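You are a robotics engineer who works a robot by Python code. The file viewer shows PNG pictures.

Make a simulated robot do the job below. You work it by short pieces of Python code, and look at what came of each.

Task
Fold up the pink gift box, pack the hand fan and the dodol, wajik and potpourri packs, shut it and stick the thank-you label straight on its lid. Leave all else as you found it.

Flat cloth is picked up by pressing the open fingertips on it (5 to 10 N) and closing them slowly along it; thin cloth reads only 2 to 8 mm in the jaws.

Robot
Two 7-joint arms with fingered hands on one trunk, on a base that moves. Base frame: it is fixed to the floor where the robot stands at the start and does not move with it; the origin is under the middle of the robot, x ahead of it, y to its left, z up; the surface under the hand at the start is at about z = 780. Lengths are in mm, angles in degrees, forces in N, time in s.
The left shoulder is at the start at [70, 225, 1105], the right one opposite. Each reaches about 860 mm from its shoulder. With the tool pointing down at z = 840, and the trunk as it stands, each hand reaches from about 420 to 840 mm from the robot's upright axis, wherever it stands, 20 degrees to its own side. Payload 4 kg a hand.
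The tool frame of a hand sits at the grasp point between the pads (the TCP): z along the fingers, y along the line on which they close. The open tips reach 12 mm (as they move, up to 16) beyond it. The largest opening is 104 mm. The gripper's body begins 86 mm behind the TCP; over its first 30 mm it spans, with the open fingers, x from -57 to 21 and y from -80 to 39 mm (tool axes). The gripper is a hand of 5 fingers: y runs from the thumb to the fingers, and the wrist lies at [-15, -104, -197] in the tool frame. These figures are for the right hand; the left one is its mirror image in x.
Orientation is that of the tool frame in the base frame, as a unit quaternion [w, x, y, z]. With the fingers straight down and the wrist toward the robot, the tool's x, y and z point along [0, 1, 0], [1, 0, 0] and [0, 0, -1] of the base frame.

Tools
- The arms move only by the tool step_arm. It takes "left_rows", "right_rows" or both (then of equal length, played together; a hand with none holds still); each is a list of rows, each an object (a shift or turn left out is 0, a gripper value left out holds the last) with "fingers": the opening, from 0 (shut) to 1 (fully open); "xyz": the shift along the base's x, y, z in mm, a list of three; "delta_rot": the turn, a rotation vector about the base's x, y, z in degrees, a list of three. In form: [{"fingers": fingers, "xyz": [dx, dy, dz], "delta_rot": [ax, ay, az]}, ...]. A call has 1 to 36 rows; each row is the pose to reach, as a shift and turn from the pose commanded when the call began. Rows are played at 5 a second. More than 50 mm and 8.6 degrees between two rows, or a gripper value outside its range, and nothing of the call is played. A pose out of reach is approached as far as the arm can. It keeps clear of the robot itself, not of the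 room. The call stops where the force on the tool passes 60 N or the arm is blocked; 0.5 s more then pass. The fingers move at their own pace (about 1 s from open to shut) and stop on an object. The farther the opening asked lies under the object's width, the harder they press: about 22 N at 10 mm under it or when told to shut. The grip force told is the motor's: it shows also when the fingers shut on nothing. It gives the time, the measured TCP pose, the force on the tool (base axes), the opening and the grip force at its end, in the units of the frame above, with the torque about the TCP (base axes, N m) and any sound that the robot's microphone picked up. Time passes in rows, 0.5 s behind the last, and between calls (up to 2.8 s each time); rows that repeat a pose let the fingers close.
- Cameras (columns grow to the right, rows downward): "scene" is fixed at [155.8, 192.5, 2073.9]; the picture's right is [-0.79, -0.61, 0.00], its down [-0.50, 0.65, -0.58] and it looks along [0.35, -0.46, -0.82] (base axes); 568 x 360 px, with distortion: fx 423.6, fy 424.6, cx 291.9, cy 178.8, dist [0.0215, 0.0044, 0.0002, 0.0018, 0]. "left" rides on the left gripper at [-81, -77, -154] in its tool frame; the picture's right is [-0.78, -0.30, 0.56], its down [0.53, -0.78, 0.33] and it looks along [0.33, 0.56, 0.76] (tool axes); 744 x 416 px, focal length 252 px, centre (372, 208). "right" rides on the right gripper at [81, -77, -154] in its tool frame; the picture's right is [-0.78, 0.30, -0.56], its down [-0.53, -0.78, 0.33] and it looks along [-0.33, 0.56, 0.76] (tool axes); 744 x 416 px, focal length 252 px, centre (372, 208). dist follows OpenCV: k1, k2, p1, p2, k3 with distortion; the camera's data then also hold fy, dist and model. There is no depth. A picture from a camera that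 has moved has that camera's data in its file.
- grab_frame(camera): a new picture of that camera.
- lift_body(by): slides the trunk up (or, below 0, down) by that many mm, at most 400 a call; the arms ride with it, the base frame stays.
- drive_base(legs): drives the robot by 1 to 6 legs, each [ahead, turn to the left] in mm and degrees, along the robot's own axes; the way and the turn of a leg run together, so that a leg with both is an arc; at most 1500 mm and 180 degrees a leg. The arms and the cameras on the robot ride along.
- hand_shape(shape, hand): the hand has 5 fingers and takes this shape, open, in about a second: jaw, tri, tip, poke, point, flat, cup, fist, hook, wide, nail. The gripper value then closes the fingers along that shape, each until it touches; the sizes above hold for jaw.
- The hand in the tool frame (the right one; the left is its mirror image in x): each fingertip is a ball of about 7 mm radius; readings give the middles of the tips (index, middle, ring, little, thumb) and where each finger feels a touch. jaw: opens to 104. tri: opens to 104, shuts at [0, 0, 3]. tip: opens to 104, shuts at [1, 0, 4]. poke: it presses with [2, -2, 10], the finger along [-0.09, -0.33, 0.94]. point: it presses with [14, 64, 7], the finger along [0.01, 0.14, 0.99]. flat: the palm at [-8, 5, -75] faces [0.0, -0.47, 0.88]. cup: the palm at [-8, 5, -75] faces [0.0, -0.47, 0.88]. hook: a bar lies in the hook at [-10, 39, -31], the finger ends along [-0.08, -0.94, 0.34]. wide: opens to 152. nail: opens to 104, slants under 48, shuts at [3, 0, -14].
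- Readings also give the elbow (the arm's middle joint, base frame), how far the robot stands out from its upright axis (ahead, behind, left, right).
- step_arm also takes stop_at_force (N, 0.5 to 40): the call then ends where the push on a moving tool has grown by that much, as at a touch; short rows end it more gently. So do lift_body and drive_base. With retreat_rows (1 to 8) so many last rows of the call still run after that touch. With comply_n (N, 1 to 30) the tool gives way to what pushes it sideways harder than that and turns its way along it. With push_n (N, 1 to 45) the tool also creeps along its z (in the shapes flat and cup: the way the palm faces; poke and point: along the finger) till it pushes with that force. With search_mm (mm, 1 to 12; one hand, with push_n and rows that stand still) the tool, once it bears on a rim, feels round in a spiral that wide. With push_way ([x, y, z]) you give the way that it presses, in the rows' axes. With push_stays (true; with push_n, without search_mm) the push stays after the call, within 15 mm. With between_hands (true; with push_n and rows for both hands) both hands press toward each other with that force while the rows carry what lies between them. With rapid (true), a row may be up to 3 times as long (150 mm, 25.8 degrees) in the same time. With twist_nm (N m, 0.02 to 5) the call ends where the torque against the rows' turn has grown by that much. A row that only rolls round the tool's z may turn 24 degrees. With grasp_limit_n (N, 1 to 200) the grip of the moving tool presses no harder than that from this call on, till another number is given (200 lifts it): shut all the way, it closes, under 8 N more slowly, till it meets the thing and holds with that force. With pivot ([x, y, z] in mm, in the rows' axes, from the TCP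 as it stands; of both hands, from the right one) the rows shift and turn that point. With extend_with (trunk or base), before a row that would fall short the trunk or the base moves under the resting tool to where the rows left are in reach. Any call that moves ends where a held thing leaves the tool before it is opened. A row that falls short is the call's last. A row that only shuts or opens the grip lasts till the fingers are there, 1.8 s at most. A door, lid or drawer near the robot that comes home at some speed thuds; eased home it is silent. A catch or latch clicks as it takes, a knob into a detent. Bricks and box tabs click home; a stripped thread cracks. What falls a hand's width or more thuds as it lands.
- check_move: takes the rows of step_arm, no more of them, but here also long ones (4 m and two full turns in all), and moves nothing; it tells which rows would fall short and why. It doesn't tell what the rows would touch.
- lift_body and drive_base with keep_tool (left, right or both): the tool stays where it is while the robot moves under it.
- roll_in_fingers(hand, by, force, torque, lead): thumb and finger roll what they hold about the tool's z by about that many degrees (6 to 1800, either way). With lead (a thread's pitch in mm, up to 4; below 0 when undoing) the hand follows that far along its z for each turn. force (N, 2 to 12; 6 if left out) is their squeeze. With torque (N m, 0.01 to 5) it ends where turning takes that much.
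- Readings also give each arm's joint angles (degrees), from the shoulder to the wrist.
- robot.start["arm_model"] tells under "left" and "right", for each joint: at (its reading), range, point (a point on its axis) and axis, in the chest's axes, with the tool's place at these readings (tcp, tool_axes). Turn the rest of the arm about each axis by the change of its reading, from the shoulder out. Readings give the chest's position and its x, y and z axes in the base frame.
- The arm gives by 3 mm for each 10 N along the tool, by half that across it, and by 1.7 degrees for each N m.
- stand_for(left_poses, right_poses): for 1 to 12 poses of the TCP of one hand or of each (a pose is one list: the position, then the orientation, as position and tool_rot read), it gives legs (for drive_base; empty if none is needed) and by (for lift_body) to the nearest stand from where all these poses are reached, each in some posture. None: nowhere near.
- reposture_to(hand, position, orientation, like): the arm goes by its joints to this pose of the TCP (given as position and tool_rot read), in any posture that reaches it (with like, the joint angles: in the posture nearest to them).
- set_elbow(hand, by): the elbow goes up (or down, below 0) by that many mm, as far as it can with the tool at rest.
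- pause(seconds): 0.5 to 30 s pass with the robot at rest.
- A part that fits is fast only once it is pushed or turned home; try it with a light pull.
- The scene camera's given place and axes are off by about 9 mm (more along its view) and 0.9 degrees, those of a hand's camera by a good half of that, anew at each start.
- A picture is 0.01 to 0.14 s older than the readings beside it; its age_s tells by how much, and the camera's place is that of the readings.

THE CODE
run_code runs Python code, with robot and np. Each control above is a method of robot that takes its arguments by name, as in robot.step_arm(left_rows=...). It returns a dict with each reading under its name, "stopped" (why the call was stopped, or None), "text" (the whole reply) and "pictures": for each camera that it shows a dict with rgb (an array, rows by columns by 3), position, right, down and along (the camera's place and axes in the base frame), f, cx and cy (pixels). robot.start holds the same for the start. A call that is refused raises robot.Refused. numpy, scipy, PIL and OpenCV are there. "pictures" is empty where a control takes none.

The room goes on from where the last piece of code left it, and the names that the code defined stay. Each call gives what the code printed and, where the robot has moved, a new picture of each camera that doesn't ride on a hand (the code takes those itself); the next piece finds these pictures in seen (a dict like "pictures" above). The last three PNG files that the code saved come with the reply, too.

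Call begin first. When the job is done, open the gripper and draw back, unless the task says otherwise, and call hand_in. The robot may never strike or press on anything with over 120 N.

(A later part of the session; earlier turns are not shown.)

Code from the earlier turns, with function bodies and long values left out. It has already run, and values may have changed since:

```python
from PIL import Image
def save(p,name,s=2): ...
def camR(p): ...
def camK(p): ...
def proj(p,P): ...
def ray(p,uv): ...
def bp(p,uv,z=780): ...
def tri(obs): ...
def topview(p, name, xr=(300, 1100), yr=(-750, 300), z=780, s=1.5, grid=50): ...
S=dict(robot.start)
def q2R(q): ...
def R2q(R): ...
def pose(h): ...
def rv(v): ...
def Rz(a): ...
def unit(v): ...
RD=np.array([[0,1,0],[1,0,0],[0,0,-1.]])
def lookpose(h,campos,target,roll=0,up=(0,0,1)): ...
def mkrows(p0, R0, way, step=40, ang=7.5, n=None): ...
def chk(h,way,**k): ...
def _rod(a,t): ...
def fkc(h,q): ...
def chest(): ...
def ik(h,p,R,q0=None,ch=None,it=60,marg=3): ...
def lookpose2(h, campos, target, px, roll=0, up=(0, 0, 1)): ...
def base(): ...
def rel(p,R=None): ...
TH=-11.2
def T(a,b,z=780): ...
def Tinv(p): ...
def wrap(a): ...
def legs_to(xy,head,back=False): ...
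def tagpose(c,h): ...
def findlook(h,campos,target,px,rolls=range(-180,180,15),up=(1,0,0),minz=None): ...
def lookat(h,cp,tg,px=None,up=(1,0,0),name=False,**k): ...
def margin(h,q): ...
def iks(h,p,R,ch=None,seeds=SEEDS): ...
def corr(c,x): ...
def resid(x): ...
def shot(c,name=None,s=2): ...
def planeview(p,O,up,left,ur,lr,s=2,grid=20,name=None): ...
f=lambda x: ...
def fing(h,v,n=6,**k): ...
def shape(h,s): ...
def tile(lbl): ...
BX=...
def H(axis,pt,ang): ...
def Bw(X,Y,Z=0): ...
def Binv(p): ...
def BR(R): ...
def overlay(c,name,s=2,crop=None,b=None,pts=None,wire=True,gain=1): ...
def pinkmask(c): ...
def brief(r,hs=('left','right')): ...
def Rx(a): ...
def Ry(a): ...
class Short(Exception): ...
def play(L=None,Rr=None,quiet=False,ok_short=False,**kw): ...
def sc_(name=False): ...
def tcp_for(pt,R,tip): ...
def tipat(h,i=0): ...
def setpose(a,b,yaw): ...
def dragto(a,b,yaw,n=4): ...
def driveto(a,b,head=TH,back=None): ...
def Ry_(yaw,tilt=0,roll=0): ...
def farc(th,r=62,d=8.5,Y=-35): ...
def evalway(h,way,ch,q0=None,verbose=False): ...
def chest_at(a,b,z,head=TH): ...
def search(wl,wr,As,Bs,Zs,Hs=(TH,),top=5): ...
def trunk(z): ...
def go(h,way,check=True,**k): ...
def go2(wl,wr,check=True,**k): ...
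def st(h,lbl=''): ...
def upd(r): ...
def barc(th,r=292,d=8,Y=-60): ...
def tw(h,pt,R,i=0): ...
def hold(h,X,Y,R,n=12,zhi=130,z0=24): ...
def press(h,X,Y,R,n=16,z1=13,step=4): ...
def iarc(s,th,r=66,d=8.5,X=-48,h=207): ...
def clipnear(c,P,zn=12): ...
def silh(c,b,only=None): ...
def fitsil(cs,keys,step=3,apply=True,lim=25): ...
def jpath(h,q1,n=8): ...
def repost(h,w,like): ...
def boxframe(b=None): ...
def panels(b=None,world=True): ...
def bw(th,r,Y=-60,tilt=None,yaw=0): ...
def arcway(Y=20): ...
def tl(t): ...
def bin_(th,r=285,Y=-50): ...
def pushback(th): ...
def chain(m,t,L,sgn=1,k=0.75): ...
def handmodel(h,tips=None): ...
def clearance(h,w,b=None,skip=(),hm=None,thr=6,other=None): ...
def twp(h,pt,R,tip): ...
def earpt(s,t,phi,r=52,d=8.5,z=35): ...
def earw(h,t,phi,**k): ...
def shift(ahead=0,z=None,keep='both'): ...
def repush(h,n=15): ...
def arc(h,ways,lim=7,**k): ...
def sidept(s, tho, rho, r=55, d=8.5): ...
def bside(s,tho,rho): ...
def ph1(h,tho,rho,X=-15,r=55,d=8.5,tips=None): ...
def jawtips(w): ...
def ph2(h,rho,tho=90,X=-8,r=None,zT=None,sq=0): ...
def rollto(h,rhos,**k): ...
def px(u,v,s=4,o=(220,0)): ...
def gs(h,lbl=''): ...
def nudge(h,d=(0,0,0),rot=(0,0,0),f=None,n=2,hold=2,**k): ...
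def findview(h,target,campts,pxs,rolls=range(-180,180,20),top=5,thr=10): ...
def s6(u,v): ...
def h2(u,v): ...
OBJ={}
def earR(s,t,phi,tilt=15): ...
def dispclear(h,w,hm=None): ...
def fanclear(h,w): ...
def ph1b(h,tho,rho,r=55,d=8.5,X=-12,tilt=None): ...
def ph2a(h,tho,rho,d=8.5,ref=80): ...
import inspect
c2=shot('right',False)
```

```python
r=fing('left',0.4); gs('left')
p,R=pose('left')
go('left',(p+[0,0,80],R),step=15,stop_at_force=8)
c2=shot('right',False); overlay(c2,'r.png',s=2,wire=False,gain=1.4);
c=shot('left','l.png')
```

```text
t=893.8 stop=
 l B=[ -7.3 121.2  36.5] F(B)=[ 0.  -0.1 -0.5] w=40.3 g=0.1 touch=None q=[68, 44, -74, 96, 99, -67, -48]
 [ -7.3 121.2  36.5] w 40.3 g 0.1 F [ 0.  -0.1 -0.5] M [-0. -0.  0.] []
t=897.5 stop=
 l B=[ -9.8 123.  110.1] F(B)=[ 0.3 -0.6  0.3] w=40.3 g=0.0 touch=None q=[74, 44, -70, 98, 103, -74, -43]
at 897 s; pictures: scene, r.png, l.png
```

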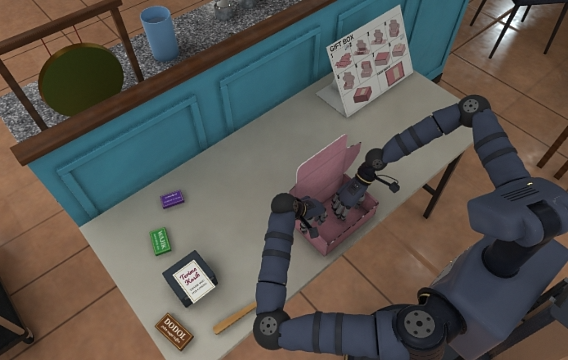

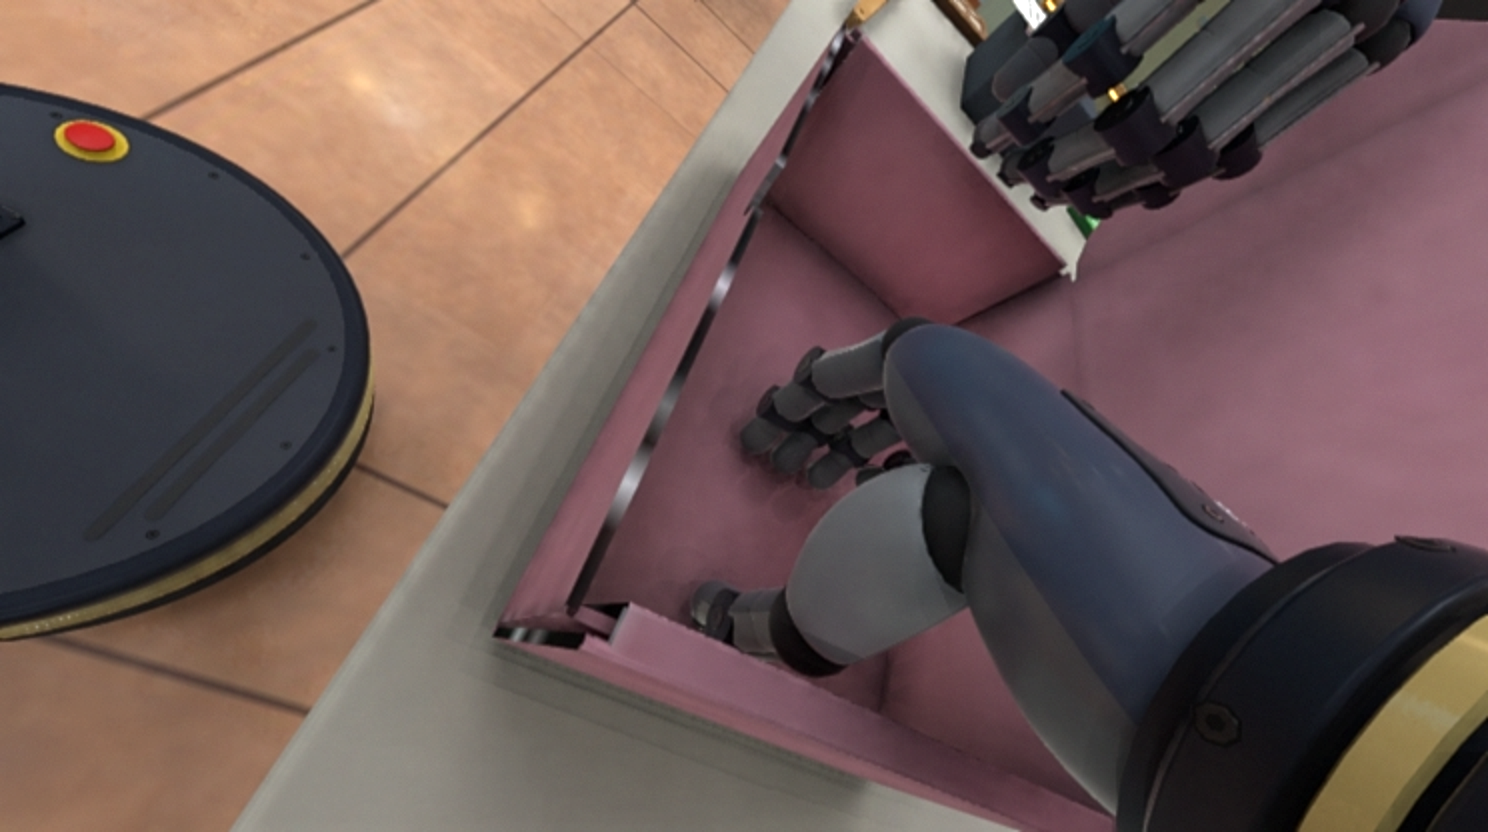

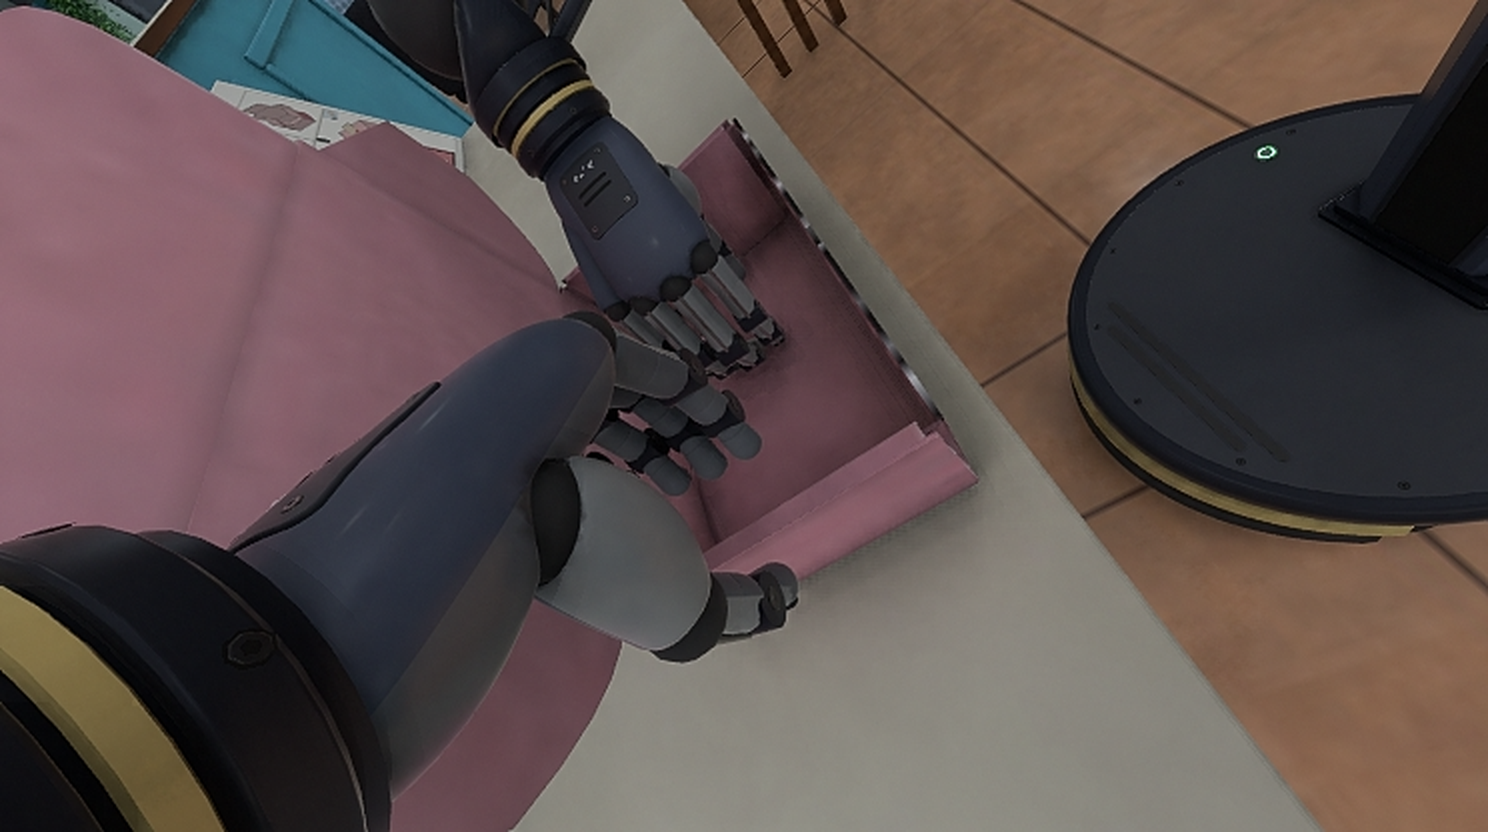

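```python
BX.update(oL=90,sL=90,iL=90,eFL=90,eBL=90)
p,R=pose('right')
go('right',(p+[0,0,12],R),step=4,quiet=True)
go('right',(p+[0,0,115],R),step=20,stop_at_force=8)
pl,Rl=pose('left');pr,Rr=pose('right')
go2((Bw(-30,190,150),Rl),(Bw(-30,-170,150),Rr))
cl=shot('left',False);cr=shot('right',False);cs=sc_()
overlay(cl,'l.png');overlay(cr,'r.png');overlay(cs,'s.png',s=6,crop=(260,120,400,270));
```

```text
t=903.5 stop=
 r B=[-15.3 -50.3 132.3] F(B)=[-0.1 -0.3  1.1] w=51.7 g=0.1 touch=None q=[119, 32, -128, 102, -40, 37, 131]
t=905.4 stop=
 l B=[-31.7 190.  150.7] F(B)=[ 1.  -0.4  0.1] w=40.4 g=0.1 touch=None q=[76, 55, -66, 102, 110, -80, -47]
 r B=[ -30.2 -168.1  150.8] F(B)=[-0.6 -0.1  0.2] w=51.7 g=0.0 touch=None q=[123, 52, -128, 108, -44, 50, 124]
at 905 s; pictures: scene, l.png, r.png, s.png
```

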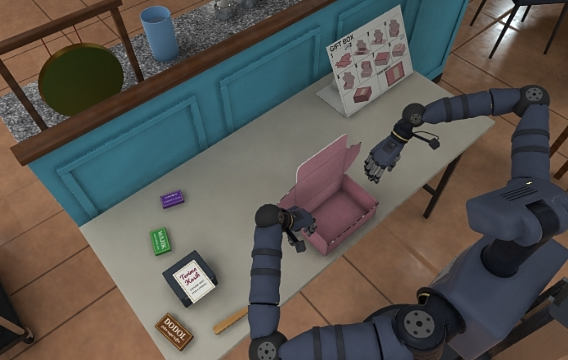

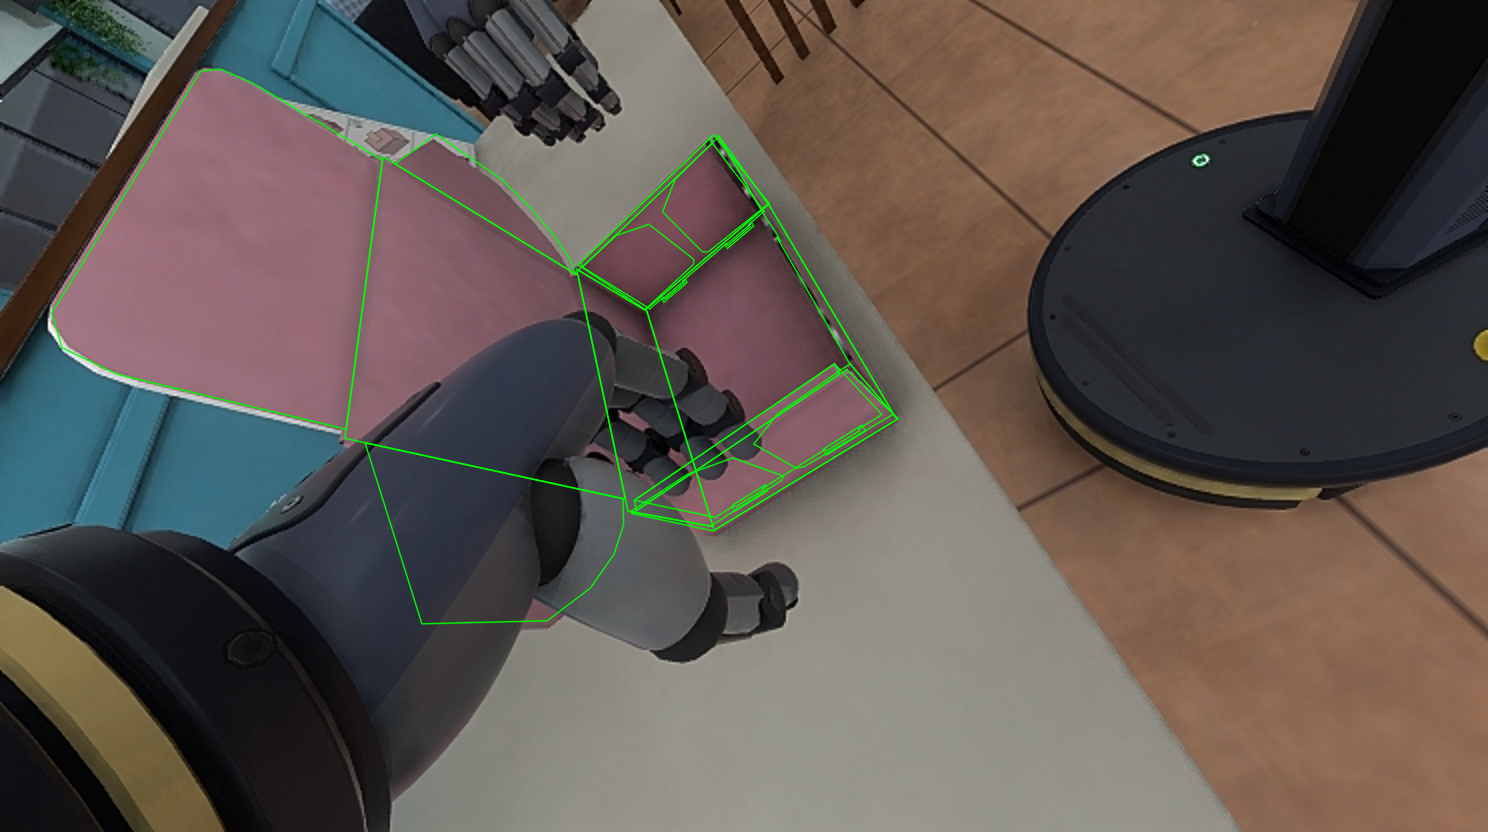

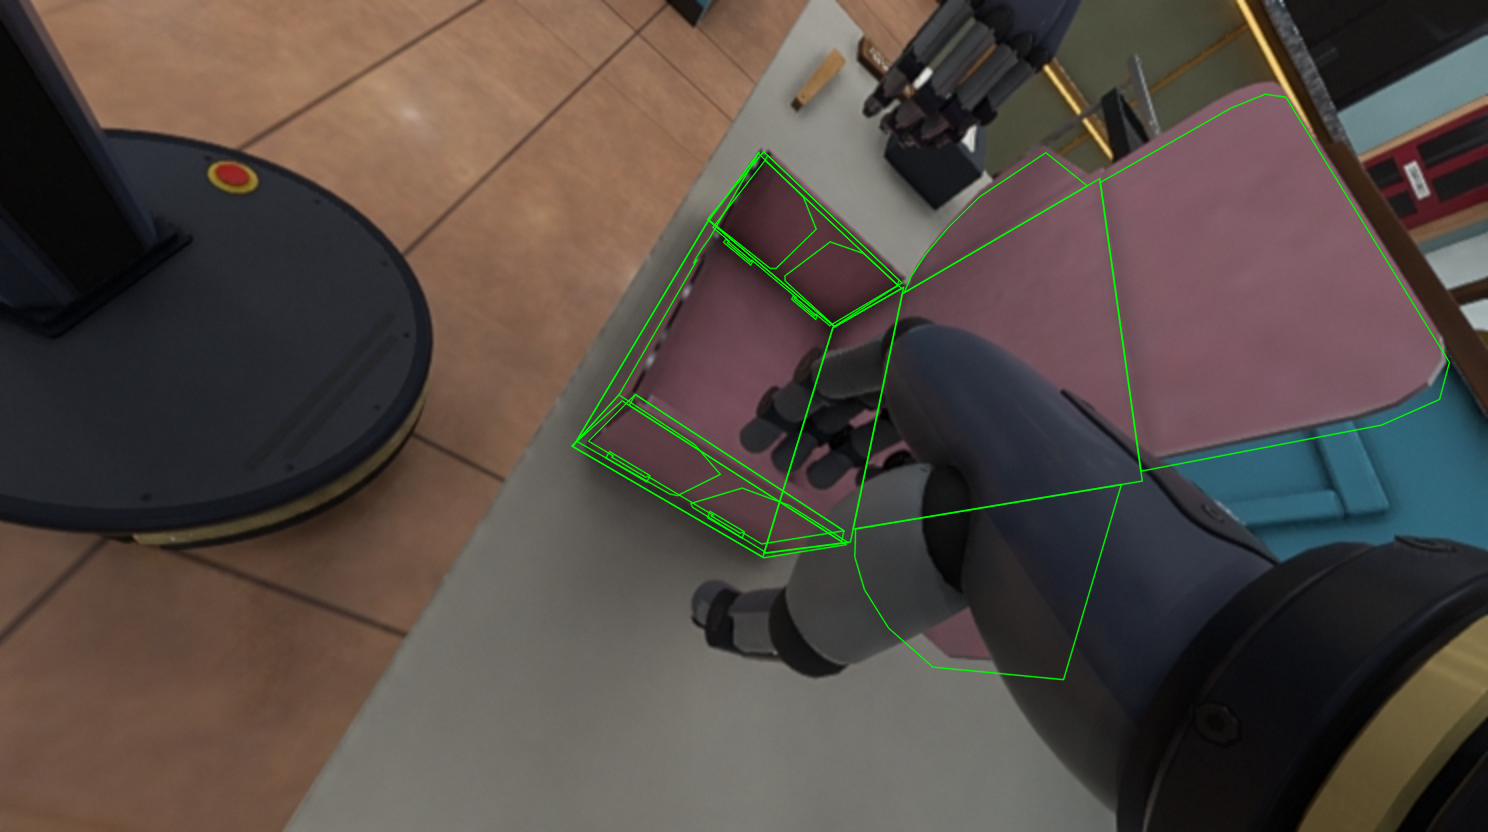

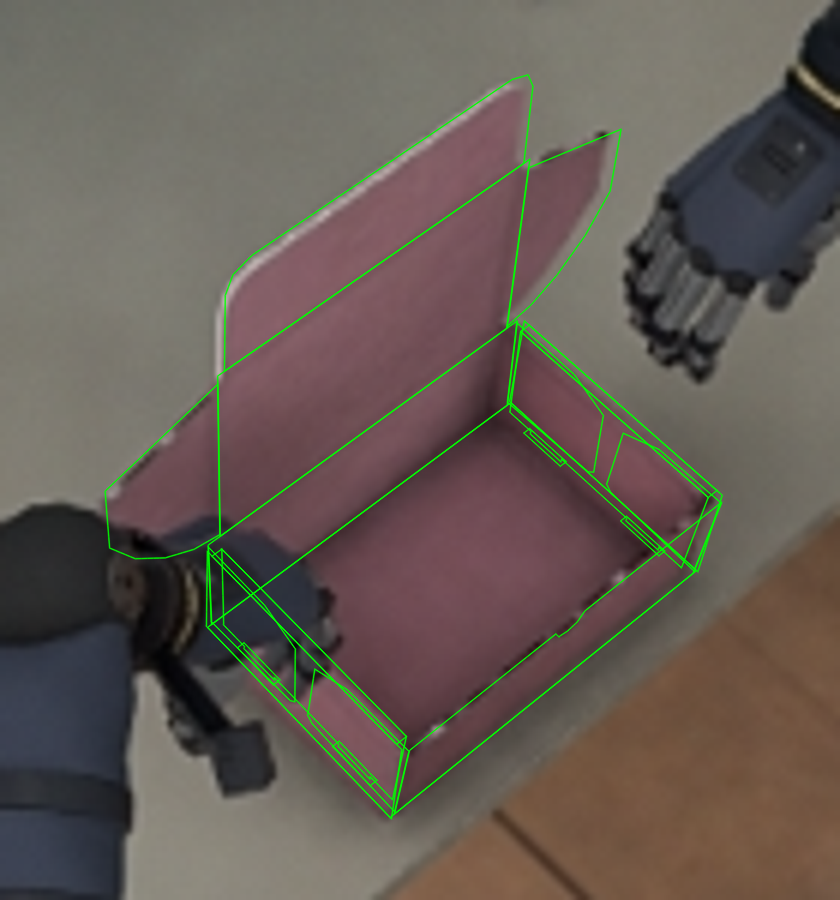

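```python
try:
    fitsil([cl,cr,cs],['x','y','yaw','F','B','lid'])
except Exception as e: print(e)
print(BX, Tinv([BX['x'],BX['y'],0]))
print(S['text'])
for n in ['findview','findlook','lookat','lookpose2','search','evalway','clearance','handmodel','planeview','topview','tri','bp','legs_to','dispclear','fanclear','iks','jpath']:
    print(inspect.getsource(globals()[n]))
```

```text
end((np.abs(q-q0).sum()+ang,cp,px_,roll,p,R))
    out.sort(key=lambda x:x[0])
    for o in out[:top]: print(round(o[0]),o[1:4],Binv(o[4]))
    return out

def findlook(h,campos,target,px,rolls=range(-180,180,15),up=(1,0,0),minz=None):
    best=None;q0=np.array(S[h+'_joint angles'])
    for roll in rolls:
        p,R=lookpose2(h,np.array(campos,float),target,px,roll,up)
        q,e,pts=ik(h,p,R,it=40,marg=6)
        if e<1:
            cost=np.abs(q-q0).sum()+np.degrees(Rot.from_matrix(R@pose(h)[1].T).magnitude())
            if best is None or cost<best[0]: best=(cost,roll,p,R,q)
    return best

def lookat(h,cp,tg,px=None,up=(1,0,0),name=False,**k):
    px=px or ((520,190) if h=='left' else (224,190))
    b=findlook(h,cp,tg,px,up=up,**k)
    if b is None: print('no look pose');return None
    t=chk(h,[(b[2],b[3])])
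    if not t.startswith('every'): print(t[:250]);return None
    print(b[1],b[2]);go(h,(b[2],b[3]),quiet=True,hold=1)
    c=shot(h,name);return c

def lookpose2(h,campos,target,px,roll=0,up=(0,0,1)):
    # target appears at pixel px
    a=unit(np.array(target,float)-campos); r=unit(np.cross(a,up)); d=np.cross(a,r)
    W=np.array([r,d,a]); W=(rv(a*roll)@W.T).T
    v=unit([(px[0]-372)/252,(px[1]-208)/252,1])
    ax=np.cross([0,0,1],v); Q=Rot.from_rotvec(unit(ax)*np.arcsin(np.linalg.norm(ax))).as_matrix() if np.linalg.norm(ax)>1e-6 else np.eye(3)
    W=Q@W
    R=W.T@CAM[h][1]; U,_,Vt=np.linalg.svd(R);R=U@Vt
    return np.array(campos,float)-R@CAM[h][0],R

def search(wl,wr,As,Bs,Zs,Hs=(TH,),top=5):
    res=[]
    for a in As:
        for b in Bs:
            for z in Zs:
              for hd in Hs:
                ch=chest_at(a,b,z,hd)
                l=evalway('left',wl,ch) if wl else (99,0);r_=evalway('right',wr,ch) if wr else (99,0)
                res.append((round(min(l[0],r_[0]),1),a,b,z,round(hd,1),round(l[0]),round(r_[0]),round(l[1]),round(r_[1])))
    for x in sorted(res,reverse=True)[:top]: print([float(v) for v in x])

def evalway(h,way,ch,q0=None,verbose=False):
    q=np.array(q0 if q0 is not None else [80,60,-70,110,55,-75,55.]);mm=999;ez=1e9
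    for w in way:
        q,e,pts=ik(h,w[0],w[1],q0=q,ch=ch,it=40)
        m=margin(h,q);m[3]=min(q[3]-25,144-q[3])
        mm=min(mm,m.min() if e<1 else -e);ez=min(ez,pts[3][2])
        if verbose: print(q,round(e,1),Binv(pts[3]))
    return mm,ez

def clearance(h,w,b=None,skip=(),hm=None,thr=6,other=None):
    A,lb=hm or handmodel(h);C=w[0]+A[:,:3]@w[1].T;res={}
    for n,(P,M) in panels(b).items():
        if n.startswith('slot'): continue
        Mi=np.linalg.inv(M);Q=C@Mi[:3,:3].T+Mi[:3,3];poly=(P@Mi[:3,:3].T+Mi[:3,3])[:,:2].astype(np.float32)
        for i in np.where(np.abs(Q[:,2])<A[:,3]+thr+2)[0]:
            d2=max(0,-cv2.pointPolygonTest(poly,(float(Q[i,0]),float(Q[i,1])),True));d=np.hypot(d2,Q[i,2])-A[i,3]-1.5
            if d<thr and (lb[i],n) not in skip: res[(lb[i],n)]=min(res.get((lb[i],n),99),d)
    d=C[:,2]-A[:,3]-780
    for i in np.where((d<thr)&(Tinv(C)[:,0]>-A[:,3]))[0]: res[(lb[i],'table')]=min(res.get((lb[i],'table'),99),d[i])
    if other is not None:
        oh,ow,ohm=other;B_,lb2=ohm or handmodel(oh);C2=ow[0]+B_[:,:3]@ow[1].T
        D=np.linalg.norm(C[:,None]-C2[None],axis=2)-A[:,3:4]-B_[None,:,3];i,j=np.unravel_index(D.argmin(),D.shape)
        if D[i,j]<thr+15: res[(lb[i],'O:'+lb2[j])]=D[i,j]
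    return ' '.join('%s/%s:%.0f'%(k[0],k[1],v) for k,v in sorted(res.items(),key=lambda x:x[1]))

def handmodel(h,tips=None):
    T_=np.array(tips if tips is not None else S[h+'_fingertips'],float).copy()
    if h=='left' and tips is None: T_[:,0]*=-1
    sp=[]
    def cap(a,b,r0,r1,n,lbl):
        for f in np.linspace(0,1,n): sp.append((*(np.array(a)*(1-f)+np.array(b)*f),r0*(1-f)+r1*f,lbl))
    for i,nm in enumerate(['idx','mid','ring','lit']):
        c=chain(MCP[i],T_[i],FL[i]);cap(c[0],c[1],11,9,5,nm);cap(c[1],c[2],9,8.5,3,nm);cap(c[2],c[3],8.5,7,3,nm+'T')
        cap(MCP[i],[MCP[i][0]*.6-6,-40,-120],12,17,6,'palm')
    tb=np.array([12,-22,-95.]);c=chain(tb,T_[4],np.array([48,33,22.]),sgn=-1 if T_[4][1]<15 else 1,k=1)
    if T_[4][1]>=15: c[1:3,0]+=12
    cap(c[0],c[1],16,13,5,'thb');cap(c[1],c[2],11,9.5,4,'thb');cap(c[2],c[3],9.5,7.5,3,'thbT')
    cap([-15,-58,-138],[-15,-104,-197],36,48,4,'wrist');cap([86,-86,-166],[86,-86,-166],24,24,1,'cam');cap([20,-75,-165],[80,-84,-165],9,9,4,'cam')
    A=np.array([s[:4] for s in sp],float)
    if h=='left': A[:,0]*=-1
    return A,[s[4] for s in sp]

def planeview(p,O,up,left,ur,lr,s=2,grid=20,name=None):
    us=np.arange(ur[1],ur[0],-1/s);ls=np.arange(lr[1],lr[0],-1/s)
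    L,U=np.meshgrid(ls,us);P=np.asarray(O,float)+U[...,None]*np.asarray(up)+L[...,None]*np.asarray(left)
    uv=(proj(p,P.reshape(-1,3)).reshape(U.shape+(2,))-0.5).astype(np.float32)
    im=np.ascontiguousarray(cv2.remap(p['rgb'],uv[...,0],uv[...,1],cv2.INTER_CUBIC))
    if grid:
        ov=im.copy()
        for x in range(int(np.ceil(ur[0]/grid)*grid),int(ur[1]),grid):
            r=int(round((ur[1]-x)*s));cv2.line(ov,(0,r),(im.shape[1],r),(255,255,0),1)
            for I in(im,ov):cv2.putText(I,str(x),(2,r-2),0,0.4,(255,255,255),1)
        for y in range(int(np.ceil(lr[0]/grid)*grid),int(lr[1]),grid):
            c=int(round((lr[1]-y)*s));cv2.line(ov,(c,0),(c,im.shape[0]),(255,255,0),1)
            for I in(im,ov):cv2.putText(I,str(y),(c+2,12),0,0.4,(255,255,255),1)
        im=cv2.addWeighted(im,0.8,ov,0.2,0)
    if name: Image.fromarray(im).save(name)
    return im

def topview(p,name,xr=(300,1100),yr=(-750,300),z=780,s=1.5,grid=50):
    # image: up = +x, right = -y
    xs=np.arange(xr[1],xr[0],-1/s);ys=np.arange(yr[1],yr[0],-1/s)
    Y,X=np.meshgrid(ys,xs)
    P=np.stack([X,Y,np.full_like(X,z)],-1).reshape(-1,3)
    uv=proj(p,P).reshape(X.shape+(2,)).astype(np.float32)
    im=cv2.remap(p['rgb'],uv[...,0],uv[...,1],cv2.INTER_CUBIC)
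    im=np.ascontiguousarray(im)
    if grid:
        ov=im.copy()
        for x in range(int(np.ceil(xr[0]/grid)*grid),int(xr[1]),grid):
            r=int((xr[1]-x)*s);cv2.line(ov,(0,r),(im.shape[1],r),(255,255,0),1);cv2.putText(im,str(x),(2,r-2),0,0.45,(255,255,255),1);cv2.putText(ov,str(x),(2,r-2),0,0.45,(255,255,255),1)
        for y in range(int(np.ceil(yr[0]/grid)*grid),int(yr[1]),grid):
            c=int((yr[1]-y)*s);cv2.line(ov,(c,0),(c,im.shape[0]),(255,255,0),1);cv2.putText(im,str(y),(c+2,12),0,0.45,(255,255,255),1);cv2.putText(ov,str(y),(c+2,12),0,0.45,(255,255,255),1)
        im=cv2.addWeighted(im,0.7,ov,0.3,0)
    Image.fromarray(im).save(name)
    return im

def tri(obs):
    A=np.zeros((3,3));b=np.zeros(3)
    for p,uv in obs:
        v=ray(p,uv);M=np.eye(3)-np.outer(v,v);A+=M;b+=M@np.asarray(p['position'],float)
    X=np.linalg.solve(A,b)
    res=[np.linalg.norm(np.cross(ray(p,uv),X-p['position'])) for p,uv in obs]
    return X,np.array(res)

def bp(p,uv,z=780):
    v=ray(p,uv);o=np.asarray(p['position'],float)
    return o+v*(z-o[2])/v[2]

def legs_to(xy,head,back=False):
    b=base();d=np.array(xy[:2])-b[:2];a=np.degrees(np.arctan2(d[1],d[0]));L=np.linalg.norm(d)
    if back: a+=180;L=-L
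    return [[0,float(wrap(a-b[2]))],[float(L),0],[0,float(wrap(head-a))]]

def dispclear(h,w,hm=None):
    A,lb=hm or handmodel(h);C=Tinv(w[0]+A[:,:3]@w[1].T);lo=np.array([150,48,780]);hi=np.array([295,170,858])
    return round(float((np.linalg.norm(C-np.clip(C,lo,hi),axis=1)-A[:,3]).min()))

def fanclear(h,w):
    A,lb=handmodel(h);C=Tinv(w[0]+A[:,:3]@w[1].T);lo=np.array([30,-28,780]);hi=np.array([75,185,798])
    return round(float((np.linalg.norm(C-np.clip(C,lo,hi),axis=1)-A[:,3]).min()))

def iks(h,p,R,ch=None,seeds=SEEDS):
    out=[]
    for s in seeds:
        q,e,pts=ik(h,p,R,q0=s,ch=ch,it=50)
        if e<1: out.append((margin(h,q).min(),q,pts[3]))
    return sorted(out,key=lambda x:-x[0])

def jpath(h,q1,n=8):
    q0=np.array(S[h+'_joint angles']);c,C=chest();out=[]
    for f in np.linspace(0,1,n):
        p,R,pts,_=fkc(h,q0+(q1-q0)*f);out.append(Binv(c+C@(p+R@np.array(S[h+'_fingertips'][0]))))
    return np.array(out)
at 905 s; pictures: none, as the robot has not moved
```

```python
print(BX, Tinv([BX['x'],BX['y'],0]))
print(S['text'][:3000])
print(base(), Tinv([*base()[:2],0]))
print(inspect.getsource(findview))
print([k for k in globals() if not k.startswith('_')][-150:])
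```

```text
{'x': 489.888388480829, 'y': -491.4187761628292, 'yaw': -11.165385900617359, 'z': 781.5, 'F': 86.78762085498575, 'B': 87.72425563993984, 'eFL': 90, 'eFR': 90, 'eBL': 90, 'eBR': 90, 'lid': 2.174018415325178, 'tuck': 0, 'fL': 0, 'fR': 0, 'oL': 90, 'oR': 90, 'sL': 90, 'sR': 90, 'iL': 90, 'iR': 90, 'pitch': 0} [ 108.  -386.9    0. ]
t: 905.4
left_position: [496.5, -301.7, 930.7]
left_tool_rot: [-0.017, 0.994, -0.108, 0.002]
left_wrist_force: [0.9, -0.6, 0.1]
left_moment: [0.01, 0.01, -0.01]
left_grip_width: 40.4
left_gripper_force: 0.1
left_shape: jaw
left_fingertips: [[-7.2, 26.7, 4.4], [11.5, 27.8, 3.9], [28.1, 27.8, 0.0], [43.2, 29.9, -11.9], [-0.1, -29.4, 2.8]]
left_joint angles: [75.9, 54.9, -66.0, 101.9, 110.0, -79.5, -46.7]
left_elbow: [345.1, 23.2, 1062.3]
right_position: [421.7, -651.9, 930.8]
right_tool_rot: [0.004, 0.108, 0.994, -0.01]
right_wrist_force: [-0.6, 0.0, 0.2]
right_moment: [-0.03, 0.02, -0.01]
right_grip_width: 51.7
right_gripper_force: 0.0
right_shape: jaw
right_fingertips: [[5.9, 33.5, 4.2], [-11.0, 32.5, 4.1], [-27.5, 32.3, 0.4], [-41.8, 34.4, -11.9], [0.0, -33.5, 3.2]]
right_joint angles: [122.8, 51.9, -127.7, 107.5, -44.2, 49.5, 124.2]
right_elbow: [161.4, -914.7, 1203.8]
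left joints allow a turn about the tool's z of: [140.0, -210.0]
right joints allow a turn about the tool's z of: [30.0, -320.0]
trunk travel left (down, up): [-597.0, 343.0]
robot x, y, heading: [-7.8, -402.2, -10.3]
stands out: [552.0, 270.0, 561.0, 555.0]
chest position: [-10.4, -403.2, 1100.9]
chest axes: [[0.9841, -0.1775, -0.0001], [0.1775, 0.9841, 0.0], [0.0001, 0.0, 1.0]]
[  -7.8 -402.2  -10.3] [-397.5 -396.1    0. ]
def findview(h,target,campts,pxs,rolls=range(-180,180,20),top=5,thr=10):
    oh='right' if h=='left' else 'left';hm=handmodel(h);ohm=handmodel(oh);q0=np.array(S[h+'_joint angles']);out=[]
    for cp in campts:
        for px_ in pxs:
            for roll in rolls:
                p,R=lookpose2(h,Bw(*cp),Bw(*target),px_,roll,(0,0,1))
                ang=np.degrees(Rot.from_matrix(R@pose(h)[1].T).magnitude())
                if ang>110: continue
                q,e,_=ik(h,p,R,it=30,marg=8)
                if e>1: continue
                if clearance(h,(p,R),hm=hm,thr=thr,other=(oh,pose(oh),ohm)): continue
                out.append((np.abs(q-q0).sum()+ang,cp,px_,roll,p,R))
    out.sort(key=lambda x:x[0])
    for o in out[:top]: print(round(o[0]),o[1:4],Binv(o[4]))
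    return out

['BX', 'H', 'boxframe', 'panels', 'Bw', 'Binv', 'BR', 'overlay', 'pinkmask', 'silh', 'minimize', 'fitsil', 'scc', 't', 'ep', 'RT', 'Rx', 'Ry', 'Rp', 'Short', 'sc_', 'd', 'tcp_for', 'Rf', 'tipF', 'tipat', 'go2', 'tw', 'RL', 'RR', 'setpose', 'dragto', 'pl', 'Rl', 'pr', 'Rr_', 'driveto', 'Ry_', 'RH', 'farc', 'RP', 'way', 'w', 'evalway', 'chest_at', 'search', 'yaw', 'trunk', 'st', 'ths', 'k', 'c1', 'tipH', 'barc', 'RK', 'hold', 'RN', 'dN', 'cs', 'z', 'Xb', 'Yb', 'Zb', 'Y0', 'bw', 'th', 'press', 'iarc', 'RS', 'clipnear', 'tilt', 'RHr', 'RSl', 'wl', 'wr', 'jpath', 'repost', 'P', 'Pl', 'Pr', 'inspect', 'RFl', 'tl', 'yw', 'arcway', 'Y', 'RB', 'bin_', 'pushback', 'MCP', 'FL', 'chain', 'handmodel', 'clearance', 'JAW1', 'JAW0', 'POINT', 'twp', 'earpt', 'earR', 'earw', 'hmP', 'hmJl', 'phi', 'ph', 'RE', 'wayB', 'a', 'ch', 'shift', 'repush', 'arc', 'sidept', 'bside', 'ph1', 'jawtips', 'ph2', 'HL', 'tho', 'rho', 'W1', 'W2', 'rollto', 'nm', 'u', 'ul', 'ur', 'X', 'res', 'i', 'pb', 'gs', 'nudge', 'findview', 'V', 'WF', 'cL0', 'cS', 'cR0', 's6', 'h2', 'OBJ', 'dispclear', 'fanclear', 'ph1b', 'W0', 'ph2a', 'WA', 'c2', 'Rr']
at 905 s; pictures: none, as the robot has not moved
```

```python
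trunk(1220)
pl,Rl=pose('left');pr,Rr=pose('right')
print(Binv(pl),Binv(pr))
wL=(Bw(-50,260,270),Ry_(-20,0)); wR=(Bw(-50,-260,270),Ry_(20,0))
for h,w in (('left',wL),('right',wR)):
    for m,q,el in iks(h,*w)[:4]: print(h,round(m),q,Binv(el))
```

```text
trunk 1218.9 None
[-30.  187.  268.7] [ -34.8 -171.7  268.5]
left 15 [-23.9 120.2  17.5 128.9  80.  -34.8  43.2] [-357.6  499.6  587.5]
left 15 [ 48.5  71.  -36.8 128.9  69.8 -75.8  30.1] [-345.2  525.5  371.9]
left 15 [ 93.3  77.7 -87.6 128.9  73.9 -62.4  34.8] [-355.3  535.5  444.8]
left 15 [ 61.5  74.9 -52.3 128.9  71.6 -70.4  32.1] [-350.   531.8  401.1]
right 13 [ 54.2  73.2 -43.9 131.4  69.  -74.4  35.3] [-330.5 -544.2  387. ]
right 13 [ 61.6  75.  -52.5 131.4  69.8 -71.7  36.3] [-332.7 -547.   401.8]
right 13 [ 48.1  70.9 -36.6 131.4  68.1 -77.3  34.1] [-328.  -540.4  371.5]
right 13 [-23.  120.7  17.1 131.4  76.3 -36.   49.5] [-342.3 -513.4  591.1]
at 907 s; pictures: scene
```

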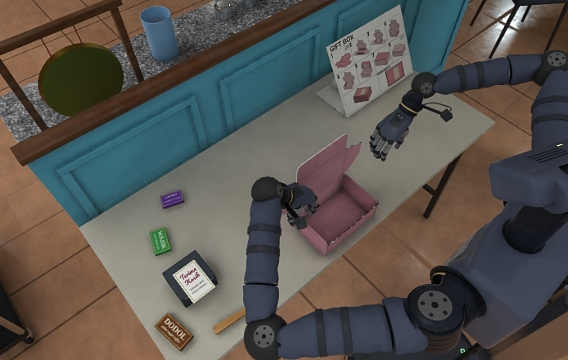

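```python
pl,Rl=pose('left');pr,Rr=pose('right')
go2((Bw(-60,270,280),Rl),(Bw(-60,-290,280),Rr))
go('left',(Bw(-40,290,280),Ry_(-20,0)))
wR=(Bw(-40,-300,280),Ry_(20,0))
o=iks('right',*wR)
q=ik('right',*wR,q0=[60,72,-52,125,70,-72,36])[0];print(q);print(jpath('right',q))
```

```text
t=909.3 stop=
 l B=[-59.1 272.  281.1] F(B)=[-0.2  0.3  0.4] w=40.4 g=0.0 touch=None q=[74, 68, -63, 104, 116, -84, -56]
 r B=[ -59.6 -289.2  281.8] F(B)=[-0.1 -0.   0.5] w=51.7 g=0.1 touch=None q=[122, 72, -122, 106, -50, 68, 116]
t=911.7 stop=
 l B=[-41.4 286.6 278.6] F(B)=[-0.5  0.1 -0.1] w=40.4 g=0.1 touch=None q=[72, 79, -63, 125, 76, -66, 27]
[ 59.7  79.7 -49.9 126.4  75.3 -68.   27.6]
[[ -66.8 -255.3  277.1]
 [ -31.6 -169.7  345.8]
 [  13.4 -139.5  422.5]
 [  63.3 -158.7  470.3]
 [ 102.4 -203.7  467.5]
 [ 110.6 -247.6  416.7]
 [  73.3 -273.9  342. ]
 [ -10.6 -283.   275.8]]
at 912 s; pictures: scene
```

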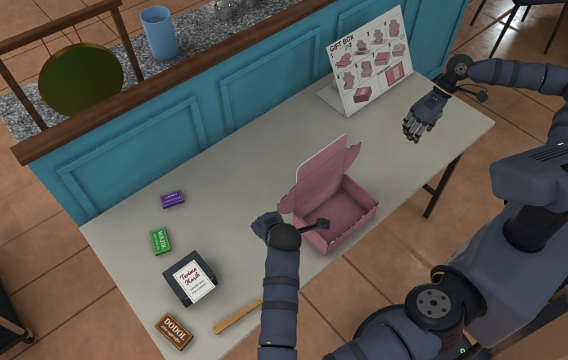

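```python
repost('right',wR,q)
def RTb(yaw,tilt=0,roll=0): return Rz(TH+yaw)@RD@Rx(-tilt)@Ry(roll)
picks={'fan':(T(52,75,790),RTb(0)),'dodol':(T(148,232,792),RTb(-79)),'wajik':(T(430,111,792),RTb(-19)),'wajik2':(T(430,111,792),RTb(-109)),'pot':(T(553,-7,792),RTb(-20)),'pot20':(T(553,-7,792),RTb(-20,15)),'box':(Bw(10,0,15),Ry_(0)),'box90':(Bw(0,30,15),Ry_(-90))}
for n,w in picks.items():
    print(n)
    ww=[(w[0]+[0,0,150],w[1]),w]
    search(ww,None,[-400,-330,-270,-220],[-300,-200,-100,0],[1100,1200],top=3)
```

```text
t=916.2 stop=
 r B=[ -40.8 -300.5  279. ] F(B)=[-0.4  0.2  0.1] w=51.7 g=0.1 touch=None q=[58, 80, -48, 127, 75, -69, 28]
fan
[18.5, -400.0, -300.0, 1200.0, -11.2, 19.0, 99.0, 1149.0, 0.0]
[17.7, -400.0, -300.0, 1100.0, -11.2, 18.0, 99.0, 1085.0, 0.0]
[15.6, -400.0, 0.0, 1200.0, -11.2, 16.0, 99.0, 1042.0, 0.0]
dodol
[48.9, -400.0, 0.0, 1200.0, -11.2, 49.0, 99.0, 1081.0, 0.0]
[47.1, -330.0, -100.0, 1200.0, -11.2, 47.0, 99.0, 1112.0, 0.0]
[40.7, -400.0, -100.0, 1200.0, -11.2, 41.0, 99.0, 1091.0, 0.0]
wajik
[50.4, -220.0, -100.0, 1200.0, -11.2, 50.0, 99.0, 1074.0, 0.0]
[49.8, -220.0, -200.0, 1100.0, -11.2, 50.0, 99.0, 1024.0, 0.0]
[49.4, -220.0, 0.0, 1200.0, -11.2, 49.0, 99.0, 1063.0, 0.0]
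wajik2
[-1.2, -220.0, -100.0, 1100.0, -11.2, -1.0, 99.0, 1043.0, 0.0]
[-6.4, -220.0, 0.0, 1100.0, -11.2, -6.0, 99.0, 1035.0, 0.0]
[-28.9, -220.0, 0.0, 1200.0, -11.2, -29.0, 99.0, 1092.0, 0.0]
pot
[11.5, -220.0, -200.0, 1100.0, -11.2, 11.0, 99.0, 1020.0, 0.0]
[7.6, -220.0, -100.0, 1100.0, -11.2, 8.0, 99.0, 1022.0, 0.0]
[2.5, -220.0, -300.0, 1100.0, -11.2, 3.0, 99.0, 1026.0, 0.0]
pot20
[30.8, -220.0, -200.0, 1100.0, -11.2, 31.0, 99.0, 996.0, 0.0]
[29.5, -220.0, -100.0, 1100.0, -11.2, 30.0, 99.0, 994.0, 0.0]
[24.1, -220.0, -300.0, 1100.0, -11.2, 24.0, 99.0, 999.0, 0.0]
box
[20.8, -400.0, -300.0, 1200.0, -11.2, 21.0, 99.0, 1046.0, 0.0]
[14.6, -400.0, -300.0, 1100.0, -11.2, 15.0, 99.0, 1001.0, 0.0]
[11.8, -330.0, -300.0, 1200.0, -11.2, 12.0, 99.0, 1038.0, 0.0]
box90
[42.4, -400.0, -300.0, 1100.0, -11.2, 42.0, 99.0, 994.0, 0.0]
[40.1, -330.0, -300.0, 1200.0, -11.2, 40.0, 99.0, 1050.0, 0.0]
[39.9, -400.0, -300.0, 1200.0, -11.2, 40.0, 99.0, 1053.0, 0.0]
at 916 s; pictures: scene
```

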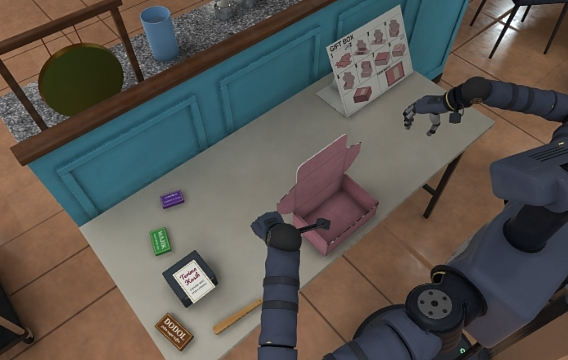

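```python
print(chk('left',[(T(30,0,1000),RTb(0))]))
print(chk('left',[(T(30,0,1000),RTb(0)),(T(52,75,900),RTb(0)),(T(52,75,790),RTb(0))]))
go('left',(T(30,60,980),RTb(0)),hold=1)
f1=shot('left','l.png')
```

```text
every row is in reach
left fingertips at the last pose, as now bent (base frame): [[515.0, -108.0, 997.0], [520.0, -90.0, 997.0], [523.0, -74.0, 1001.0], [528.0, -59.0, 1013.0], [462.0, -90.0, 998.0]]
every row is in reach
left fingertips at the last pose, as now bent (base frame): [[551.0, -38.0, 787.0], [556.0, -21.0, 787.0], [559.0, -4.0, 791.0], [564.0, 10.0, 803.0], [498.0, -21.0, 788.0]]
t=917.9 stop=
 l B=[-81.7 446.6 198.5] F(B)=[ 0.7  0.7 -0.1] w=40.4 g=0.1 touch=None q=[65, 100, -77, 119, 71, -44, 28]
at 918 s; pictures: scene, l.png
```

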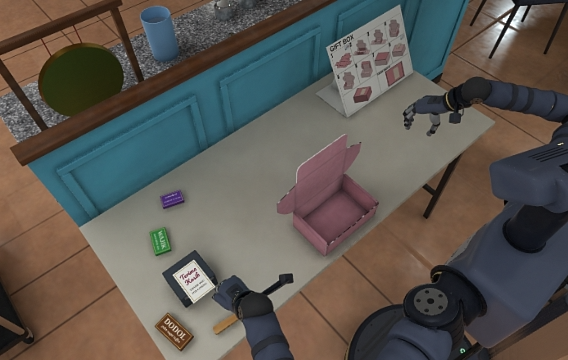

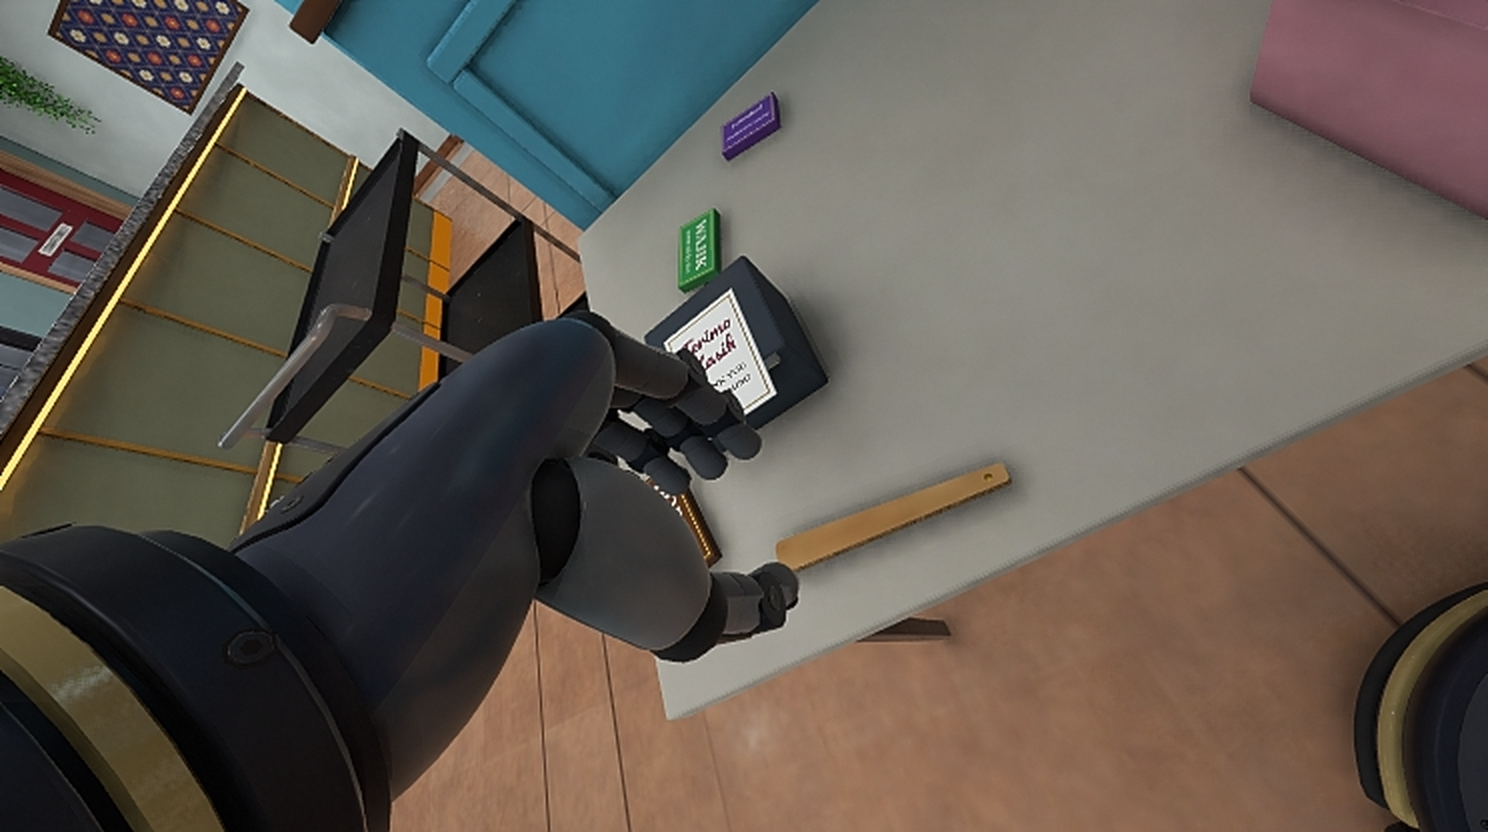

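```python
fing('left',0.6,n=3,quiet=True)
go('left',(T(70,150,900),RTb(0)),hold=1,quiet=True)
f2=shot('left','l.png')
go('left',(T(130,100,930),RTb(0)),hold=1,quiet=True)
f3=shot('left',False)
Ta=unit(T(1,0,0)-T(0,0,0));Tb=unit(T(0,1,0)-T(0,0,0))
ims=[planeview(c,T(0,0,792),Ta,Tb,(0,100),(-60,220),s=4,grid=20) for c in (f1,f2,f3)]
Image.fromarray(np.vstack(ims)).save('p.png')
print([Tinv(c['position']) for c in (f1,f2,f3)])
```

```text
[array([ -48.5,  -21.6, 1131. ]), array([  -3.5,   69.9, 1053. ]), array([  57.2,   18.2, 1081.9])]
at 922 s; pictures: scene, l.png, p.png
```

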